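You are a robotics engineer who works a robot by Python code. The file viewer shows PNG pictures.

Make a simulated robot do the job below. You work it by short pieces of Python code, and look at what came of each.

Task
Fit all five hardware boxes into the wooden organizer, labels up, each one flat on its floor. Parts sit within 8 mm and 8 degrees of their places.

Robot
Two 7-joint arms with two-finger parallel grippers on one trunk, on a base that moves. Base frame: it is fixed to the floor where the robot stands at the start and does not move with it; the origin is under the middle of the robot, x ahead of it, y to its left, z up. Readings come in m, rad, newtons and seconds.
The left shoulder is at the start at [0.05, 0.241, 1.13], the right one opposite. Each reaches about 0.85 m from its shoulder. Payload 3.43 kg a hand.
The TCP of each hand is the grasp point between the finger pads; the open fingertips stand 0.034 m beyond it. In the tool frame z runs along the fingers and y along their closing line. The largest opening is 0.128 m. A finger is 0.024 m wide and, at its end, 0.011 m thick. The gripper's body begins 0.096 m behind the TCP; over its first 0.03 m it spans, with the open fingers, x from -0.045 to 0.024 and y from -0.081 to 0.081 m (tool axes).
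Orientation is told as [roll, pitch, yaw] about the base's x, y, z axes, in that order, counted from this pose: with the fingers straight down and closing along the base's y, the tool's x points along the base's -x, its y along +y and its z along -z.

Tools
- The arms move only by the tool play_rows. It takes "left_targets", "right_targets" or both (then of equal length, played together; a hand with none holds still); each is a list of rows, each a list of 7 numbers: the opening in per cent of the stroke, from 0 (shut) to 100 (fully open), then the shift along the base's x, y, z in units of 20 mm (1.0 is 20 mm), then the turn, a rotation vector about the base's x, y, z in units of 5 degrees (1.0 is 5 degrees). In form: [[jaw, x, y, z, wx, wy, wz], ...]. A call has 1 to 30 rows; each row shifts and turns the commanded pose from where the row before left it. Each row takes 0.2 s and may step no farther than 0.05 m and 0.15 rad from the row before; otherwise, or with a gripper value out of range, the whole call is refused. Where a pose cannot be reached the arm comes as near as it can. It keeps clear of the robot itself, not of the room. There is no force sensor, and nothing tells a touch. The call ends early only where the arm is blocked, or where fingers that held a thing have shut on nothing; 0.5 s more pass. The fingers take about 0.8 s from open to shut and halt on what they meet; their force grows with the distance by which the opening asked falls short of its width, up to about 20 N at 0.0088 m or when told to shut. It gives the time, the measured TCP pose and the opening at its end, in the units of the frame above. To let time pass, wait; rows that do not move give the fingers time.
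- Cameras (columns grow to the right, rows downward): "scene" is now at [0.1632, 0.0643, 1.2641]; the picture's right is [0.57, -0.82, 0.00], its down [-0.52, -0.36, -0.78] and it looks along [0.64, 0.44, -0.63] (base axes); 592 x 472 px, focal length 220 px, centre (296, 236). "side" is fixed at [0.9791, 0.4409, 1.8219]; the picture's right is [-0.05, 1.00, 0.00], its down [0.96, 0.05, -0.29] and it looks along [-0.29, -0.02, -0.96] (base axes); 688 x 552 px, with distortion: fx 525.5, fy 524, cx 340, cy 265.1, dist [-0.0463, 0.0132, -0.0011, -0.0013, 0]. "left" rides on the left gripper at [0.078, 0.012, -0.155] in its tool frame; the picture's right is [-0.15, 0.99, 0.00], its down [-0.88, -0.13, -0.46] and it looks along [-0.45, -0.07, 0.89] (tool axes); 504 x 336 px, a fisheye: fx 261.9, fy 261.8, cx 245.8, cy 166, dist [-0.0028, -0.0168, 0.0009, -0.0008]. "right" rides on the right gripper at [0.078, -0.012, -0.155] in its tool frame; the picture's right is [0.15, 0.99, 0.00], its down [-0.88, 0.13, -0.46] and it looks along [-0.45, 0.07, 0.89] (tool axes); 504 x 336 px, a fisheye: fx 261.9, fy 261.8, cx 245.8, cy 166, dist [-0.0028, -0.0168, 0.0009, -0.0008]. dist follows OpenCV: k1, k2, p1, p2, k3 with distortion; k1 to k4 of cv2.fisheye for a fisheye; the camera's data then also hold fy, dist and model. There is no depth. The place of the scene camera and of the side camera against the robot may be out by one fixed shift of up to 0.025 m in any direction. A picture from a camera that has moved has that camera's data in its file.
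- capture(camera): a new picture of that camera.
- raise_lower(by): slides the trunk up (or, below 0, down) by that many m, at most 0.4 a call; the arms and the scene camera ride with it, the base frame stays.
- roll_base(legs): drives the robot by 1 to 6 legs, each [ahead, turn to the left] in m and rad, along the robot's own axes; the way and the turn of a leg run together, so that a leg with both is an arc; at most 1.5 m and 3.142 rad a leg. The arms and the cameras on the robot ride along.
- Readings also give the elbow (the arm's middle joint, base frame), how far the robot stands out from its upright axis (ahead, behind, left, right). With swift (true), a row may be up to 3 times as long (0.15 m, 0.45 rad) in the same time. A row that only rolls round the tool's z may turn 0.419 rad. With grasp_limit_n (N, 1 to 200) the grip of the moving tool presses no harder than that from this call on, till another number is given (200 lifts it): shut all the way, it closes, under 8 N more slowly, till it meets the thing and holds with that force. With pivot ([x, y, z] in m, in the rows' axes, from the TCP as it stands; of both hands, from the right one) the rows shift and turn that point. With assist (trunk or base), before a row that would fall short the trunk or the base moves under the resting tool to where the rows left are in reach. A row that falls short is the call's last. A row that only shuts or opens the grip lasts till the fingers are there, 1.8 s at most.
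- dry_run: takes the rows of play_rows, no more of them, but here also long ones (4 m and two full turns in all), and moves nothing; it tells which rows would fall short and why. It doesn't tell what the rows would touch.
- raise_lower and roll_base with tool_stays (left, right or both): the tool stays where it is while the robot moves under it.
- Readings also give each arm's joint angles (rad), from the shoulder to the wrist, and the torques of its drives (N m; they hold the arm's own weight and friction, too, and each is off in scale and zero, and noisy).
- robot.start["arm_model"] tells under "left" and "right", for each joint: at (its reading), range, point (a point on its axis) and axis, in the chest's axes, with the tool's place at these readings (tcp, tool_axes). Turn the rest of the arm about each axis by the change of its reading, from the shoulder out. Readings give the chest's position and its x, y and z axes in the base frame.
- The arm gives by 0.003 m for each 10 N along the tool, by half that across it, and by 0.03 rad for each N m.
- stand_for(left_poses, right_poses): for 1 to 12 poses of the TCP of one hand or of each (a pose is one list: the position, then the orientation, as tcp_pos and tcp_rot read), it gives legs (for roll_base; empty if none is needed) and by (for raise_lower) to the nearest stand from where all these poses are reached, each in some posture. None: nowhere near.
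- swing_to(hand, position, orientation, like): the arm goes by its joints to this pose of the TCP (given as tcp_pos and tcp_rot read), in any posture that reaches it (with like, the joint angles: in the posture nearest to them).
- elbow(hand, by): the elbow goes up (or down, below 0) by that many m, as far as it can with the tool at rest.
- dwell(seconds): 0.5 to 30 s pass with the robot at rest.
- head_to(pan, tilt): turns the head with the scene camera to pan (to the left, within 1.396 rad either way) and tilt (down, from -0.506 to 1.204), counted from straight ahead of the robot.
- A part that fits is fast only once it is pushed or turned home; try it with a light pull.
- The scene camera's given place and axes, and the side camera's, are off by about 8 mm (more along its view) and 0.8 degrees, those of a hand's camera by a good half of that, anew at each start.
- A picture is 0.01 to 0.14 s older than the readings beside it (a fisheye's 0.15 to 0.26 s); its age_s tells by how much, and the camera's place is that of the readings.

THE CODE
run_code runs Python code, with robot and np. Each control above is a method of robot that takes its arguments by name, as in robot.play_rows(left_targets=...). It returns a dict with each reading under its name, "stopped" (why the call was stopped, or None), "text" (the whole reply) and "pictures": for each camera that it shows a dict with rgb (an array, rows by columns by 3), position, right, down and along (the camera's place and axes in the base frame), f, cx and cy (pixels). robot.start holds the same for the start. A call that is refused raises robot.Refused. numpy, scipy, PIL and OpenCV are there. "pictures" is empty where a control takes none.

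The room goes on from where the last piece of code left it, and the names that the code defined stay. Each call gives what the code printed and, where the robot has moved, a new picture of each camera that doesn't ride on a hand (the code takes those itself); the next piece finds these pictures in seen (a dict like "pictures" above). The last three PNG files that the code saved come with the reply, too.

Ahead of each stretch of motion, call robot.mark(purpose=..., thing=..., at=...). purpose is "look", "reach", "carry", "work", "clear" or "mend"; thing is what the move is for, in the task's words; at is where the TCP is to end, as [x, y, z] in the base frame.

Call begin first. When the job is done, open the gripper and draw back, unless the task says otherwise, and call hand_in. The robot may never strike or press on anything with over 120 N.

Request:
begin()

```text
The code runs in /workdir/runs/start0.
time_s: 0.0
left_tcp_pos: [0.3479, 0.3885, 1.0641]
left_tcp_rot: [0.002, -0.002, 0.0]
left_width: 0.1279
left_joint angles: [-0.033, 2.059, 0.297, 1.96, 2.119, -1.602, 0.48]
left_joint torques: [5.83, 8.08, 8.14, -3.33, -0.01, -0.01, -0.03]
left_elbow: [0.0729, 0.5143, 1.2792]
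right_tcp_pos: [0.3724, 0.0269, 1.0138]
right_tcp_rot: [0.0, 0.001, 0.001]
right_width: 0.128
right_joint angles: [1.656, 0.126, -1.278, 1.688, -1.447, 1.861, -1.548]
right_joint torques: [9.49, 0.88, 4.42, -0.32, 0.18, 0.08, 0.01]
right_elbow: [0.3578, -0.2586, 1.1618]
trunk travel left (down, up): [-0.301, 0.1]
robot x, y, heading: [-0.0016, 0.0014, -0.002]
stands out: [0.423, 0.28, 0.585, 0.316]
chest position: [0.0007, 0.0008, 1.1297]
chest axes: [[1.0, 0.0, 0.0], [0.0, 1.0, 0.0], [0.0, 0.0, 1.0]]
head pan, tilt: [0.604, 0.682]
at 0 s; pictures: scene, side
```

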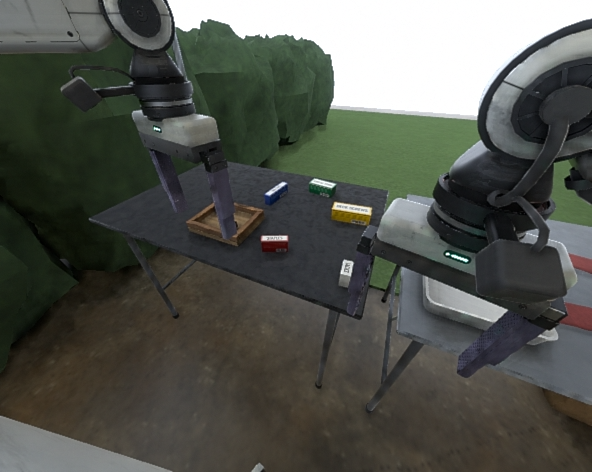

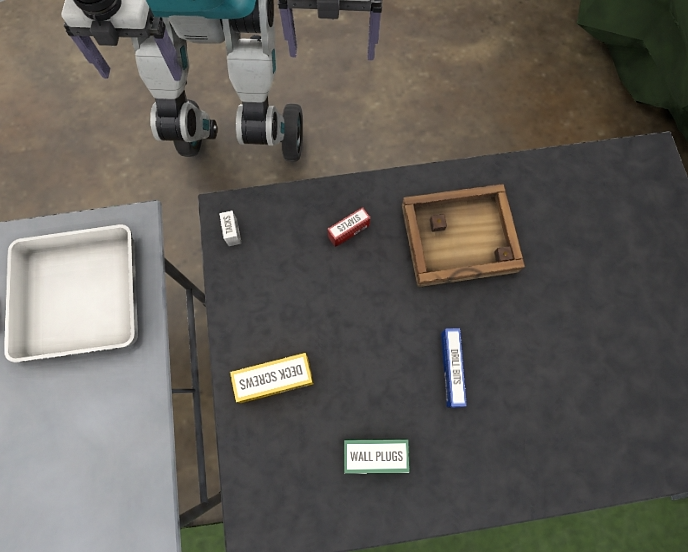

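```python
import cv2, json
from PIL import Image
s=robot.start
print(s.keys())
for k,v in s.items():
    if k not in('pictures','text'): print(k,v)
for k,p in s['pictures'].items():
    print(k,{a:b for a,b in p.items() if a!='rgb'})
def crop(p,box,sc,name):
    im=p['rgb'] if isinstance(p,dict) else p
    x0,y0,x1,y1=box
    c=cv2.resize(im[y0:y1,x0:x1],None,fx=sc,fy=sc,interpolation=cv2.INTER_CUBIC)
    Image.fromarray(c).save(name)
crop(s['pictures']['side'],(380,165,550,305),7,'a.png')
crop(s['pictures']['scene'],(170,160,400,310),5,'b.png')
r=robot.capture(camera='left'); print(r.keys()); Image.fromarray(r['pictures']['left']['rgb']).resize((1008,672)).save('c.png')
```

```text
dict_keys(['stopped', 'text', 'time_s', 'left_tcp_pos', 'left_tcp_rot', 'left_width', 'left_joint angles', 'left_joint torques', 'left_elbow', 'right_tcp_pos', 'right_tcp_rot', 'right_width', 'right_joint angles', 'right_joint torques', 'right_elbow', 'trunk travel left (down, up)', 'robot x, y, heading', 'stands out', 'chest position', 'chest axes', 'head pan, tilt', 'pictures', 'arm_model'])
stopped None
time_s 0.0
left_tcp_pos [0.3479, 0.3885, 1.0641]
left_tcp_rot [0.002, -0.002, 0.0]
left_width 0.1279
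left_joint angles [-0.033, 2.059, 0.297, 1.96, 2.119, -1.602, 0.48]
left_joint torques [5.83, 8.08, 8.14, -3.33, -0.01, -0.01, -0.03]
left_elbow [0.0729, 0.5143, 1.2792]
right_tcp_pos [0.3724, 0.0269, 1.0138]
right_tcp_rot [0.0, 0.001, 0.001]
right_width 0.128
right_joint angles [1.656, 0.126, -1.278, 1.688, -1.447, 1.861, -1.548]
right_joint torques [9.49, 0.88, 4.42, -0.32, 0.18, 0.08, 0.01]
right_elbow [0.3578, -0.2586, 1.1618]
trunk travel left (down, up) [-0.301, 0.1]
robot x, y, heading [-0.0016, 0.0014, -0.002]
stands out [0.423, 0.28, 0.585, 0.316]
chest position [0.0007, 0.0008, 1.1297]
chest axes [[1.0, 0.0, 0.0], [0.0, 1.0, 0.0], [0.0, 0.0, 1.0]]
head pan, tilt [0.604, 0.682]
arm_model {'left': {'at': [-0.03281, 2.05984, 0.2974, 1.95948, 2.11848, -1.60256, 0.48066], 'range': [[-1.15192, 2.96706], [-0.40143, 2.56563], [-2.56563, 2.56563], [0.03491, 2.51327], [-2.86234, 2.86234], [-2.00713, 2.00713], [-3.00197, 3.00197]], 'point': [[0.05, 0.1768, 0.0], [0.05, 0.2412, 0.0], [0.0514, 0.3233, 0.0437], [0.074, 0.5121, 0.1501], [0.1667, 0.483, 0.1636], [0.3475, 0.3888, 0.1702], [0.3476, 0.3888, 0.1152]], 'axis': [[0.0, -1.0, 0.0], [0.9995, 0.0, -0.0327], [-0.0154, -0.8828, -0.4695], [0.2652, 0.4491, -0.8532], [-0.8863, 0.4619, -0.0324], [-0.4621, -0.8868, -0.0001], [-0.0006, 0.0002, 1.0]], 'slides': [False, False, False, False, False, False, False], 'tcp': [0.3477, 0.3887, -0.0658], 'tool_axes': [[-1.0, -0.0003, -0.0006], [-0.0003, 1.0, -0.0002], [0.0006, -0.0002, -1.0]]}, 'right': {'at': [1.65649, 0.12601, -1.2781, 1.68826, -1.44601, 1.86052, -1.54828], 'range': [[-1.15192, 2.96706], [-0.40143, 2.56563], [-2.56563, 2.56563], [0.03491, 2.51327], [-2.86234, 2.86234], [-2.00713, 2.00713], [-3.00197, 3.00197]], 'point': [[0.05, -0.1767, 0.0], [0.05, -0.2411, 0.0], [0.1419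, -0.2528, 0.0079], [0.3583, -0.2611, 0.0323], [0.3761, -0.1694, 0.0621], [0.3718, 0.026, 0.1204], [0.3718, 0.026, 0.0654]], 'axis': [[0.0, -1.0, 0.0], [0.0856, 0.0, -0.9963], [0.9884, -0.1257, 0.0849], [-0.1181, -0.2862, 0.9508], [-0.0214, 0.9581, 0.2858], [-0.9998, -0.0223, 0.0], [0.0, 0.0, -1.0]], 'slides': [False, False, False, False, False, False, False], 'tcp': [0.3718, 0.0261, -0.1156], 'tool_axes': [[-1.0, 0.0001, 0.0], [0.0001, 1.0, 0.0], [0.0, 0.0, -1.0]]}}
scene {'position': array([0.1632, 0.0643, 1.2641]), 'right': array([ 0.5682, -0.8229,  0.    ]), 'down': array([-0.5185, -0.358 , -0.7765]), 'along': array([ 0.639 ,  0.4412, -0.6301]), 'f': 219.6, 'cx': 296.0, 'cy': 236.0, 'age_s': 0.016}
right {'position': array([0.2937, 0.0143, 1.1702]), 'right': array([-0.147 ,  0.9891, -0.0019]), 'down': array([0.8799, 0.1316, 0.4565]), 'along': array([ 0.4517,  0.0655, -0.8897]), 'f': 261.9, 'cx': 245.8, 'cy': 166.0, 'fy': 261.8, 'dist': array([-0.0028, -0.0168,  0.0009, -0.0008]), 'model': 'fisheye', 'age_s': 0.169}
left {'position': array([0.2696, 0.4005, 1.2192]), 'right': array([1.465e-01, 9.892e-01, 5.000e-04]), 'down': array([ 0.8807, -0.1307,  0.4553]), 'along': array([ 0.4504, -0.0663, -0.8903]), 'f': 261.9, 'cx': 245.8, 'cy': 166.0, 'fy': 261.8, 'dist': array([-0.0028, -0.0168,  0.0009, -0.0008]), 'model': 'fisheye', 'age_s': 0.23}
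side {'position': array([0.9791, 0.4409, 1.8219]), 'right': array([-0.0536,  0.9986,  0.    ]), 'down': array([ 0.9559,  0.0513, -0.2891]), 'along': array([-0.2886, -0.0155, -0.9573]), 'f': 525.5, 'cx': 340.0, 'cy': 265.1, 'fy': 524.0, 'dist': array([-0.0463,  0.0132, -0.0011, -0.0013,  0.    ]), 'model': 'radial', 'age_s': 0.025}
dict_keys(['stopped', 'text', 'taken', 'pictures'])
at 0 s; pictures: a.png, b.png, c.png
```

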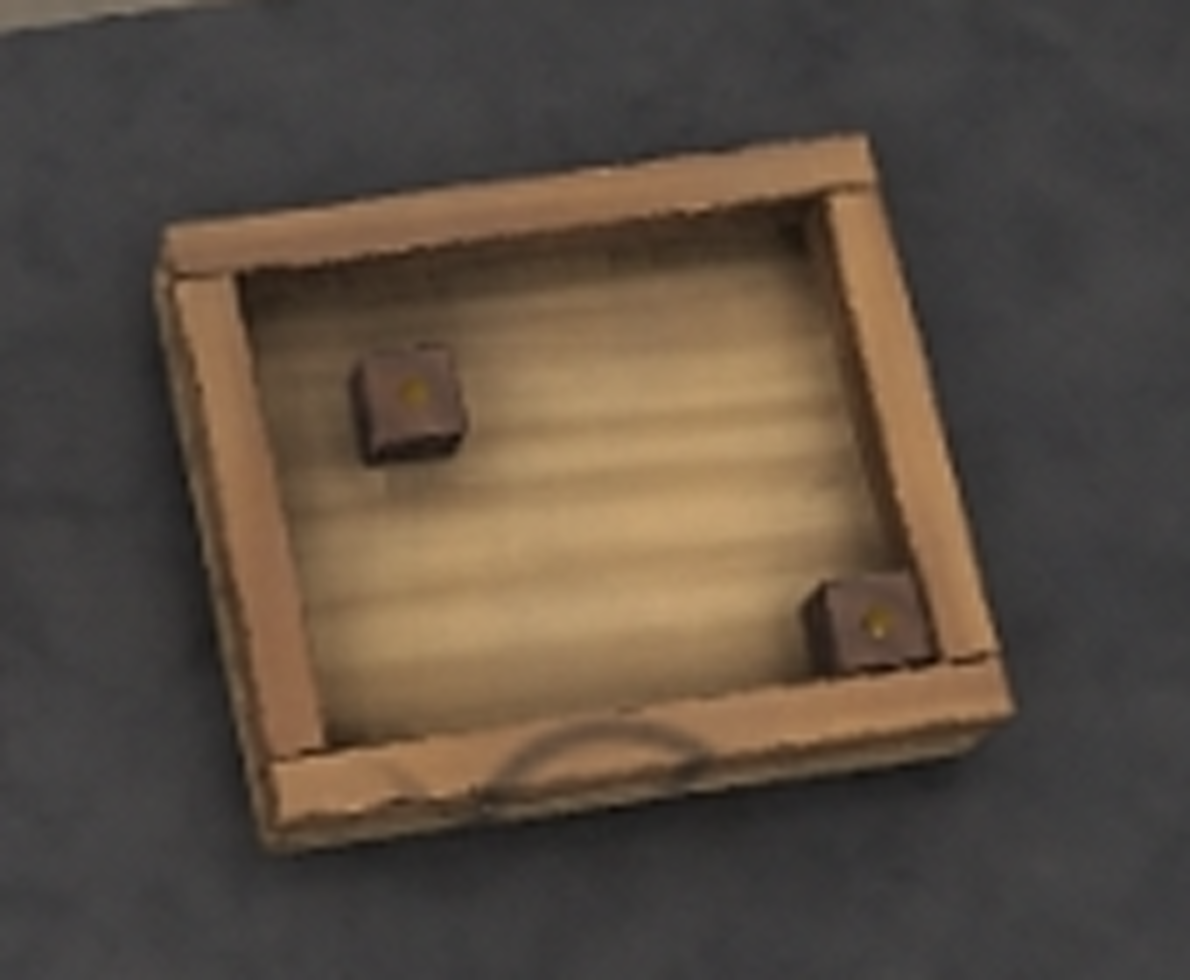

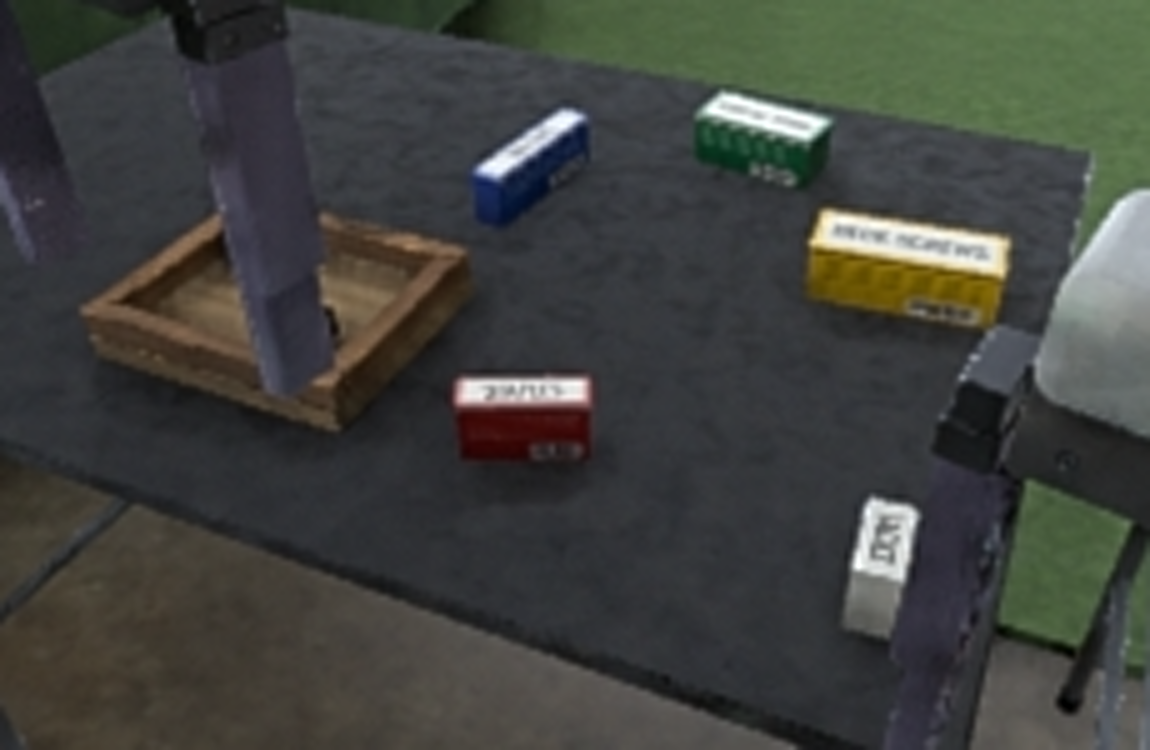

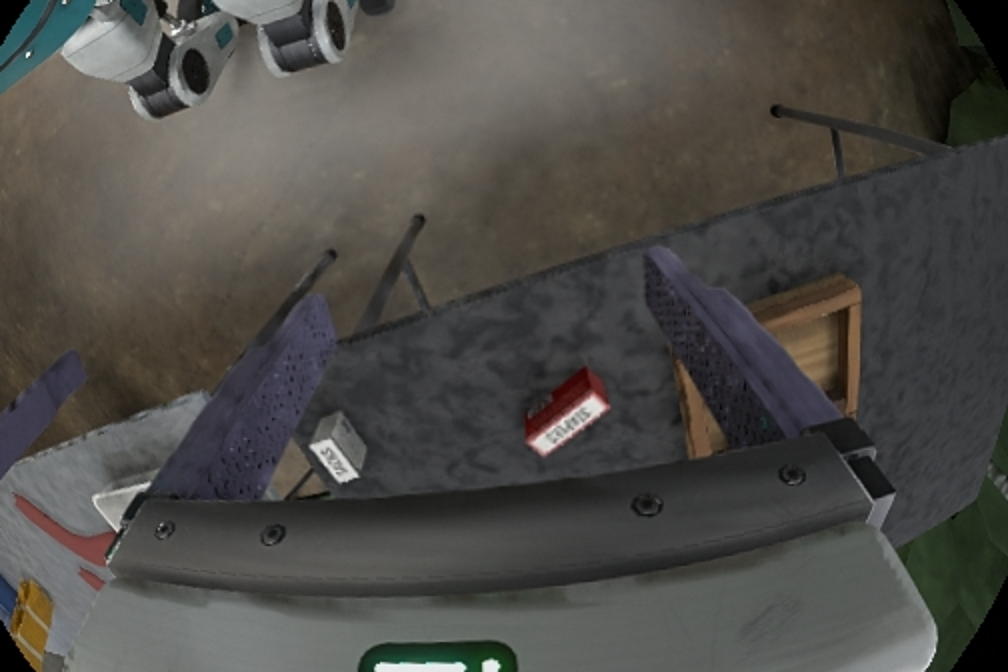

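```python
def avg(cam,n=8):
    ims=[]
    for i in range(n):
        p=robot.capture(camera=cam)['pictures'][cam]; ims.append(p['rgb'].astype(float))
    p=dict(p); p['rgb']=np.clip(np.mean(ims,0)+.5,0,255).astype(np.uint8); p['f32']=np.mean(ims,0)
    return p
P0={c:avg(c,6) for c in ['side','scene','left','right']}
def cropg(p,box,sc,name=None,step=10):
    im=p['rgb'] if isinstance(p,dict) else p
    x0,y0,x1,y1=box
    c=cv2.resize(im[y0:y1,x0:x1],None,fx=sc,fy=sc,interpolation=cv2.INTER_CUBIC).copy()
    for x in range((x0//step+1)*step,x1,step):
        X=int((x-x0+.5)*sc); cv2.line(c,(X,0),(X,8),(0,255,255),1); cv2.putText(c,str(x),(X-12,20),0,0.4,(0,255,255),1)
    for y in range((y0//step+1)*step,y1,step):
        Y=int((y-y0+.5)*sc); cv2.line(c,(0,Y),(8,Y),(0,255,255),1); cv2.putText(c,str(y),(10,Y+4),0,0.4,(0,255,255),1)
    if name: Image.fromarray(c).save(name)
    return c
cropg(P0['side'],(205,190,385,265),7,'a.png')
cropg(P0['side'],(220,315,480,485),5,'b.png')
Image.fromarray(P0['right']['rgb']).resize((1008,672)).save('c.png')
```

```text
at 0 s; pictures: a.png, b.png, c.png
```

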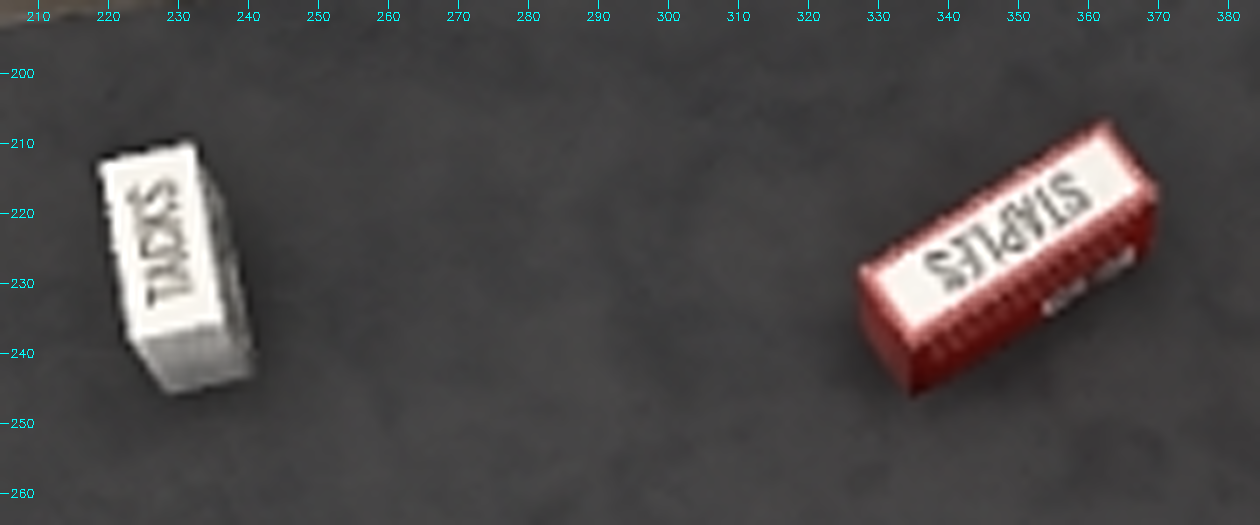

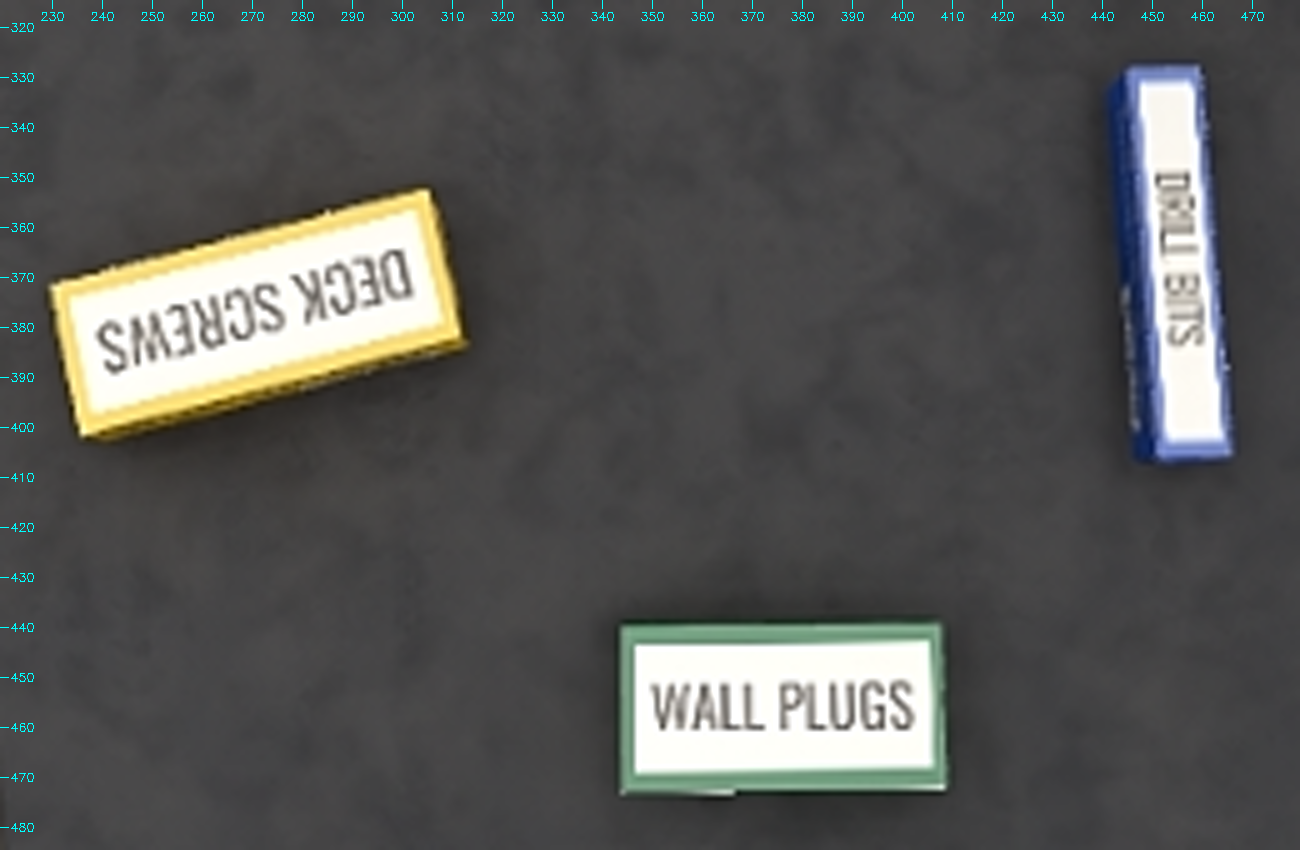

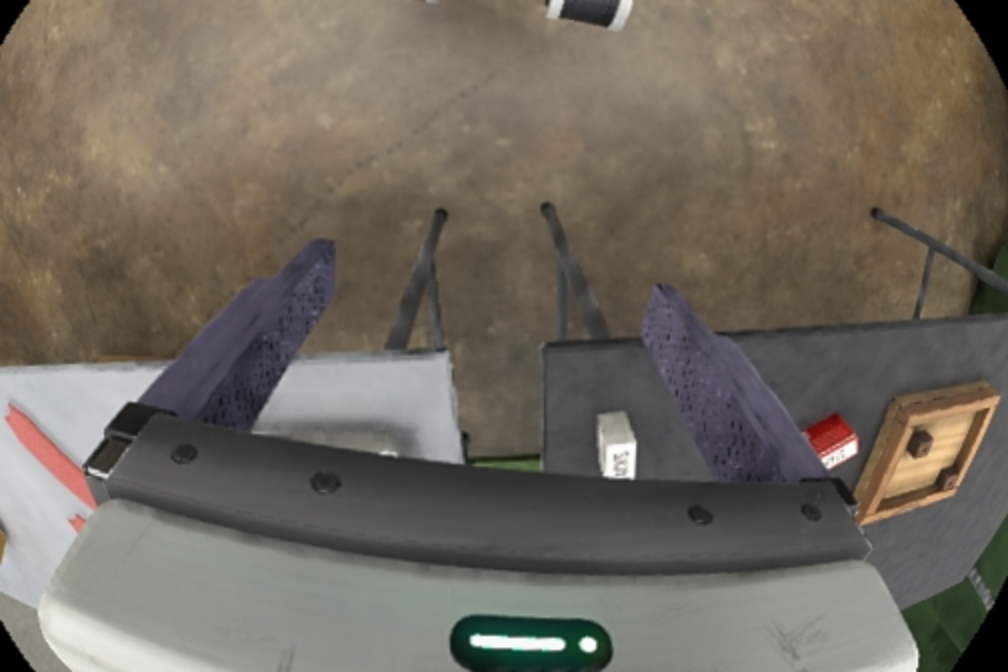

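```python
cropg(P0['left'],(140,130,440,250),4,'a.png')
cropg(P0['right'],(260,160,504,270),5,'b.png')
cropg(P0['scene'],(180,170,400,325),6,'c.png')
```

```text
at 0 s; pictures: a.png, b.png, c.png
```

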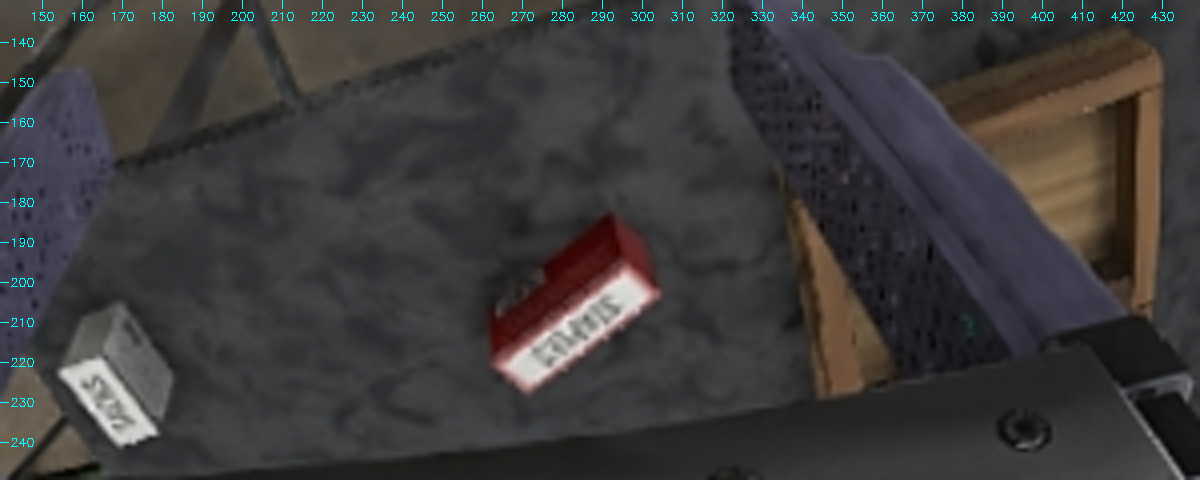

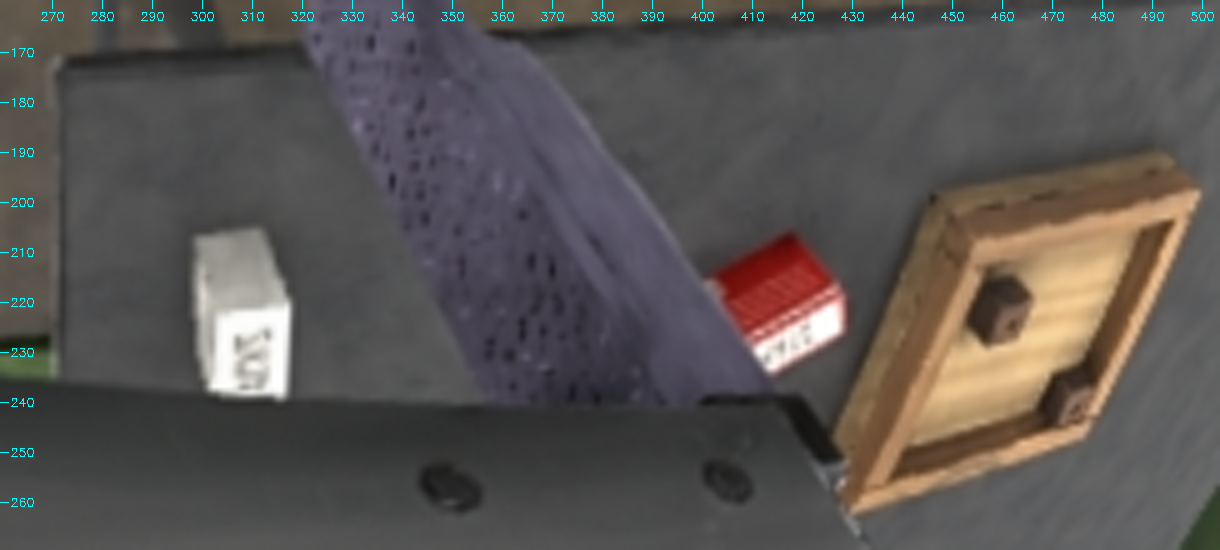

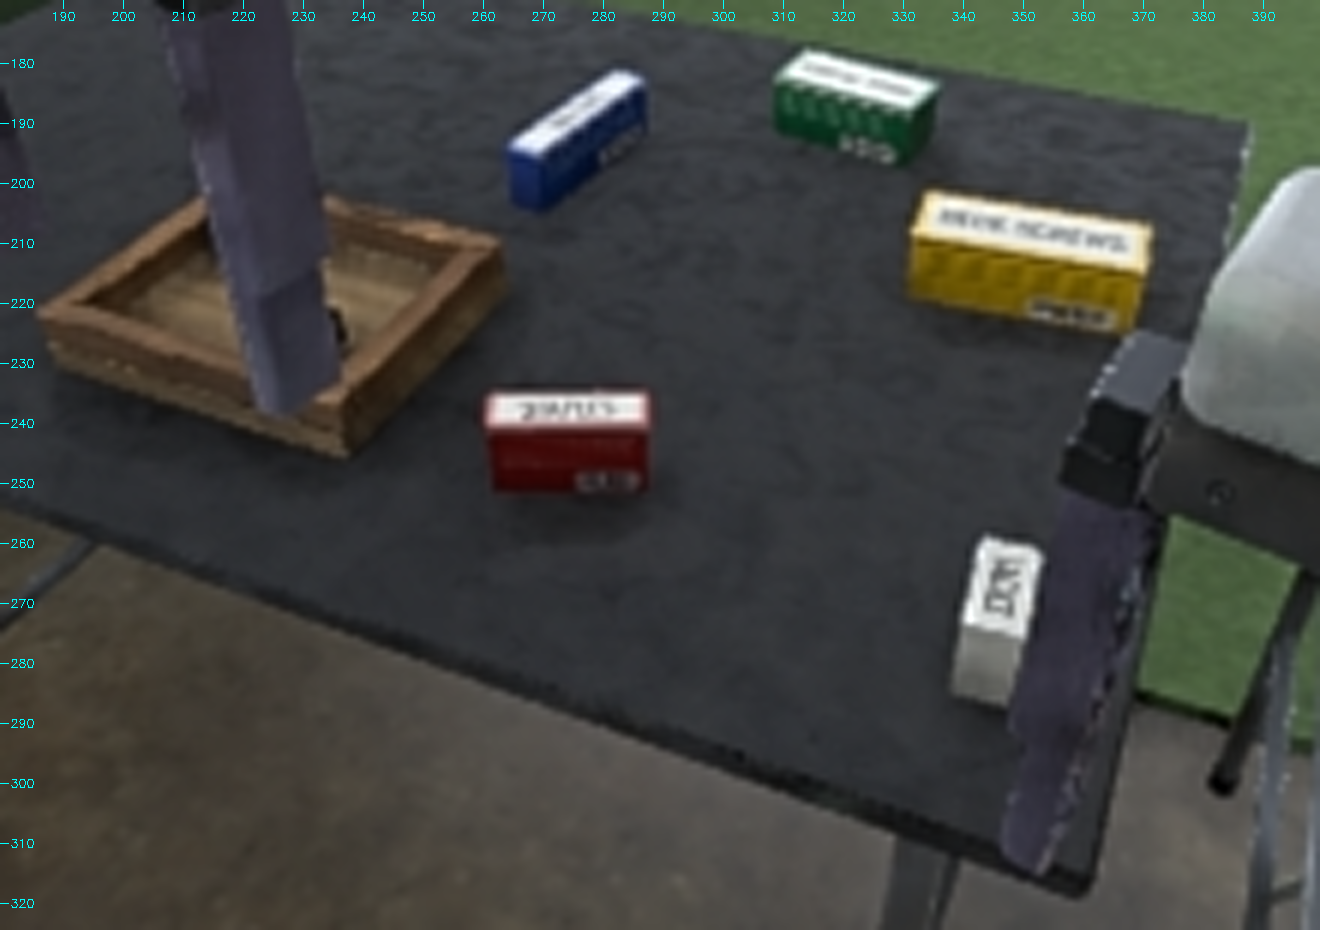

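```python
from scipy.spatial.transform import Rotation as Rot
from scipy.optimize import least_squares
def camR(p):
    R=np.array([p['right'],p['down'],p['along']]).T
    u,_,vt=np.linalg.svd(R); return u@vt
def proj(p,X,R=None,C=None):
    R=camR(p) if R is None else R; C=np.array(p['position']) if C is None else C
    Y=(np.atleast_2d(X)-C)@R
    x=Y[:,0]/Y[:,2]; y=Y[:,1]/Y[:,2]
    m=p.get('model')
    if m=='fisheye':
        k=p['dist']; rr=np.hypot(Y[:,0],Y[:,1])+1e-12; th=np.arctan2(rr,Y[:,2])
        td=th*(1+k[0]*th**2+k[1]*th**4+k[2]*th**6+k[3]*th**8); x=Y[:,0]/rr*td; y=Y[:,1]/rr*td
    elif m=='radial':
        k1,k2,p1,p2,k3=p['dist']; r2=x*x+y*y; g=1+k1*r2+k2*r2**2+k3*r2**3
        x,y=x*g+2*p1*x*y+p2*(r2+2*x*x), y*g+p1*(r2+2*y*y)+2*p2*x*y
    return np.c_[p['f']*x+p['cx'], p.get('fy',p['f'])*y+p['cy']]
def ray(p,uv,R=None):
    R=camR(p) if R is None else R
    uv=np.array(uv,float).reshape(-1,1,2)
    K=np.array([[p['f'],0,p['cx']],[0,p.get('fy',p['f']),p['cy']],[0,0,1]])
    m=p.get('model')
    if m=='fisheye': n=cv2.fisheye.undistortPoints(uv,K,np.array(p['dist']))
    elif m=='radial': n=cv2.undistortPoints(uv,K,np.array(p['dist']))
    else: n=cv2.undistortPoints(uv,K,None)
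    d=np.c_[n.reshape(-1,2),np.ones(len(n))]@R.T
    return d/np.linalg.norm(d,axis=1,keepdims=True)
def onz(p,uv,z,R=None,C=None):
    C=np.array(p['position']) if C is None else C
    d=ray(p,uv,R); return C+d*((z-C[2])/d[:,2])[:,None]
def tri(obs):
    A=np.zeros((3,3));b=np.zeros(3)
    for p,uv in obs:
        d=ray(p,uv)[0]; M=np.eye(3)-np.outer(d,d); A+=M; b+=M@p['position']
    X=np.linalg.solve(A,b)
    return X,[np.round(proj(p,X)[0]-uv,1) for p,uv in obs]
np.set_printoptions(precision=4,suppress=True,linewidth=160)
S,Sc,L,Rr=P0['side'],P0['scene'],P0['left'],P0['right']
print('red',tri([(S,(362.5,206.5)),(Sc,(260.2,240.5)),(L,(296,193.5)),(Rr,(422,216.5))]))
print('red',tri([(L,(296,193.5)),(Rr,(422,216.5))]))
print('red b',tri([(Sc,(261.5,251.3)),(L,(292.5,182.5)),(Rr,(418.5,205.8))]))
print('red',tri([(S,(327.2,227.7)),(Sc,(287.7,240.3)),(L,(262.2,220.5))]))
print('white',tri([(S,(218.5,212.5)),(L,(154,222)),(Rr,(302.7,221.3))]))
print('white',tri([(L,(154,222)),(Rr,(302.7,221.3))]))
print('white',tri([(S,(232,209.7)),(Sc,(339.3,273.3)),(L,(165,218.5)),(Rr,(317.3,219.8))]))
print('white b',tri([(Sc,(338,285)),(L,(169.5,205)),(Rr,(311.8,205))]))
print('org',tri([(S,(503.5,183.7)),(Sc,(186,222)),(L,(429.5,143)),(Rr,(499.5,197.5))]))
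print('table corner',tri([(S,(198.5,195)),(Sc,(361.5,315.5)),(Rr,(271.5,173.5))]))
print('yellow',tri([(S,(305.3,352.2)),(Sc,(331.3,208.3))]))
print('green',tri([(S,(408,439)),(Sc,(308.5,183))]))
tops={'white':[(218.5,212.5),(232,209.7),(236.3,235.4),(223,238)],
'red':[(327.2,227.7),(362.5,206.5),(370,217),(334.7,238.7)],
'yellow':[(229.3,371.5),(305.3,352.2),(313,383.3),(235.7,402)],
'green':[(343.5,439.5),(408,439),(409,472.3),(343.5,473.3)],
'blue':[(444.7,327.7),(459.5,327.5),(466,406),(450.5,406.5)]}
for z in [0.79,0.80]:
  for k,v in tops.items():
    X=onz(S,v,z); print(z,k,X.mean(0),np.linalg.norm(X-np.roll(X,-1,0),axis=1))
def c7(x,y): return (380+x/7-.5,165+y/7-.5)
for z in [0.775]:
    X=onz(S,[c7(236,273),c7(828,190),c7(940,660),c7(326,750)],z); print(X,np.linalg.norm(X-np.roll(X,-1,0),axis=1))
    X=onz(S,[c7(165,228),c7(866,133),c7(1016,712),c7(277,822)],z); print(X,np.linalg.norm(X-np.roll(X,-1,0),axis=1))
    print(onz(S,[c7(413,393),c7(877,622)],z))
```

```text
red (array([0.547 , 0.4589, 0.8023]), [array([-2.9,  2.7]), array([2.8, 1.2]), array([ 1.2, -3. ]), array([6. , 0.8])])
red (array([0.5605, 0.4581, 0.7865]), [array([-0.2, -1.5]), array([-0.1,  1.4])])
red b (array([0.5443, 0.4575, 0.7639]), [array([ 2.4, -0.3]), array([ 0.8, -3.1]), array([1.6, 0.7])])
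red (array([0.595 , 0.3902, 0.8122]), [array([-1.8, -0.5]), array([ 1.2, -1.1]), array([ 2.5, -2.6])])
white (array([0.5746, 0.1621, 0.8102]), [array([-2.1,  0.5]), array([ 0.4, -1.8]), array([1.6, 1.4])])
white (array([0.5768, 0.1595, 0.8085]), [array([-0.1, -1.4]), array([-0.2,  1.6])])
white (array([0.5661, 0.1909, 0.8088]), [array([-1.2,  0.4]), array([ 2.3, -1. ]), array([ 0.7, -2.9]), array([2.9, 0.1])])
white b (array([0.5664, 0.1882, 0.7611]), [array([ 2.4, -1.1]), array([ 0.5, -2.4]), array([ 1.6, -0.2])])
org (array([0.4759, 0.7587, 0.8013]), [array([-2.6,  2.2]), array([ 1.6, -0.1]), array([ 2.3, -3.8]), array([1.2, 0.8])])
table corner (array([0.5122, 0.0987, 0.7524]), [array([-1.1,  0.6]), array([1.1, 0.4]), array([ 2.9, -0.6])])
yellow (array([0.851 , 0.3686, 0.8046]), [array([ 0.8, -0.3]), array([0.4, 0. ])])
green (array([1.002 , 0.5697, 0.798 ]), [array([ 0.4, -0.2]), array([0.2, 0. ])])
0.79 white [0.5898 0.1828 0.79  ] [0.029  0.0595 0.0281 0.0591]
0.79 red [0.573  0.4374 0.79  ] [0.0889 0.0286 0.0889 0.0292]
0.79 yellow [0.9016 0.3032 0.79  ] [0.1515 0.062  0.1514 0.0598]
0.79 green [1.0358 0.5112 0.79  ] [0.121  0.0593 0.121  0.06  ]
0.79 blue [0.8619 0.6593 0.79  ] [0.0296 0.1521 0.0298 0.1525]
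0.8 white [0.5936 0.1853 0.8   ] [0.0287 0.0589 0.0278 0.0585]
0.8 red [0.5769 0.4375 0.8   ] [0.088  0.0283 0.0881 0.0289]
0.8 yellow [0.9024 0.3045 0.8   ] [0.1501 0.0614 0.1499 0.0592]
0.8 green [1.0353 0.5105 0.8   ] [0.1199 0.0587 0.1199 0.0595]
0.8 blue [0.863  0.6572 0.8   ] [0.0293 0.1506 0.0295 0.151 ]
[[0.5157 0.5745 0.775 ]
 [0.4772 0.7594 0.775 ]
 [0.6301 0.7879 0.775 ]
 [0.6681 0.6032 0.775 ]] [0.1889 0.1556 0.1886 0.1551]
[[0.5018 0.5523 0.775 ]
 [0.4568 0.7722 0.775 ]
 [0.6453 0.8102 0.775 ]
 [0.6911 0.5889 0.775 ]] [0.2244 0.1923 0.226  0.1928]
[[0.5526 0.6292 0.775 ]
 [0.6191 0.7693 0.775 ]]
at 0 s; pictures: none, as the robot has not moved
```

```python
cropg(P0['side'],(40,0,400,220),3,'a.png',20)
cropg(P0['left'],(0,0,260,100),4,'b.png',20)
cropg(P0['scene'],(0,0,592,472),2,'c.png',50)
print(onz(S,[(198.5,195),(670,132),(222,540),(687,494),(370,548)],0.755))
ya=0.2
def q(**k):
    try:
        r=robot.stand_for(**k); print({a:b for a,b in r.items() if a not in('pictures',)})
    except Exception as e: print('ERR',e)
for h in ['left','right']:
    print(h)
    q(**{h+'_poses':[[1.035,0.51,0.82,0,0,0]]})
    q(**{h+'_poses':[[1.035,0.51,0.82,0,-0.35,0]]})
    q(**{h+'_poses':[[1.035,0.51,0.82,0,-0.6,0]]})
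    q(**{h+'_poses':[[0.902,0.305,0.82,0,0,0.3+1.57*(1 if h=='right' else -1)]]})
```

```text
[[0.5118 0.1018 0.755 ]
 [0.2896 1.1806 0.755 ]
 [1.2026 0.2342 0.755 ]
 [1.0822 1.1146 0.755 ]
 [1.201  0.5086 0.755 ]]
left
{'stopped': None, 'text': 'legs: [[0.0, 1.03], [0.4373, 0.0], [0.0, -2.077]]\nby: -0.1', 'legs': [[0.0, 1.03], [0.4373, 0.0], [0.0, -2.077]], 'by': -0.1}
{'stopped': None, 'text': 'legs: [[0.0, 1.03], [0.4373, 0.0], [0.0, -2.077]]\nby: -0.1', 'legs': [[0.0, 1.03], [0.4373, 0.0], [0.0, -2.077]], 'by': -0.1}
{'stopped': None, 'text': 'legs: [[0.0, 0.785], [0.3182, 0.0], [0.0, -1.833]]\nby: -0.1', 'legs': [[0.0, 0.785], [0.3182, 0.0], [0.0, -1.833]], 'by': -0.1}
{'stopped': None, 'text': 'legs: [[0.0, 0.321], [0.2372, 0.0], [0.0, -1.368]]\nby: 0.0', 'legs': [[0.0, 0.321], [0.2372, 0.0], [0.0, -1.368]], 'by': 0.0}
right
{'stopped': None, 'text': 'legs: [[0.0, 1.03], [0.4373, 0.0], [0.0, 0.541]]\nby: 0.0', 'legs': [[0.0, 1.03], [0.4373, 0.0], [0.0, 0.541]], 'by': 0.0}
{'stopped': None, 'text': 'legs: [[0.0, 1.03], [0.4373, 0.0], [0.0, 0.541]]\nby: -0.1', 'legs': [[0.0, 1.03], [0.4373, 0.0], [0.0, 0.541]], 'by': -0.1}
{'stopped': None, 'text': 'legs: [[0.0, 1.03], [0.4373, 0.0], [0.0, 0.017]]\nby: -0.1', 'legs': [[0.0, 1.03], [0.4373, 0.0], [0.0, 0.017]], 'by': -0.1}
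{'stopped': None, 'text': 'legs: [[0.0, 0.785], [0.3182, 0.0], [0.0, 0.262]]\nby: 0.0', 'legs': [[0.0, 0.785], [0.3182, 0.0], [0.0, 0.262]], 'by': 0.0}
at 0 s; pictures: scene, side, a.png, b.png, c.png
```

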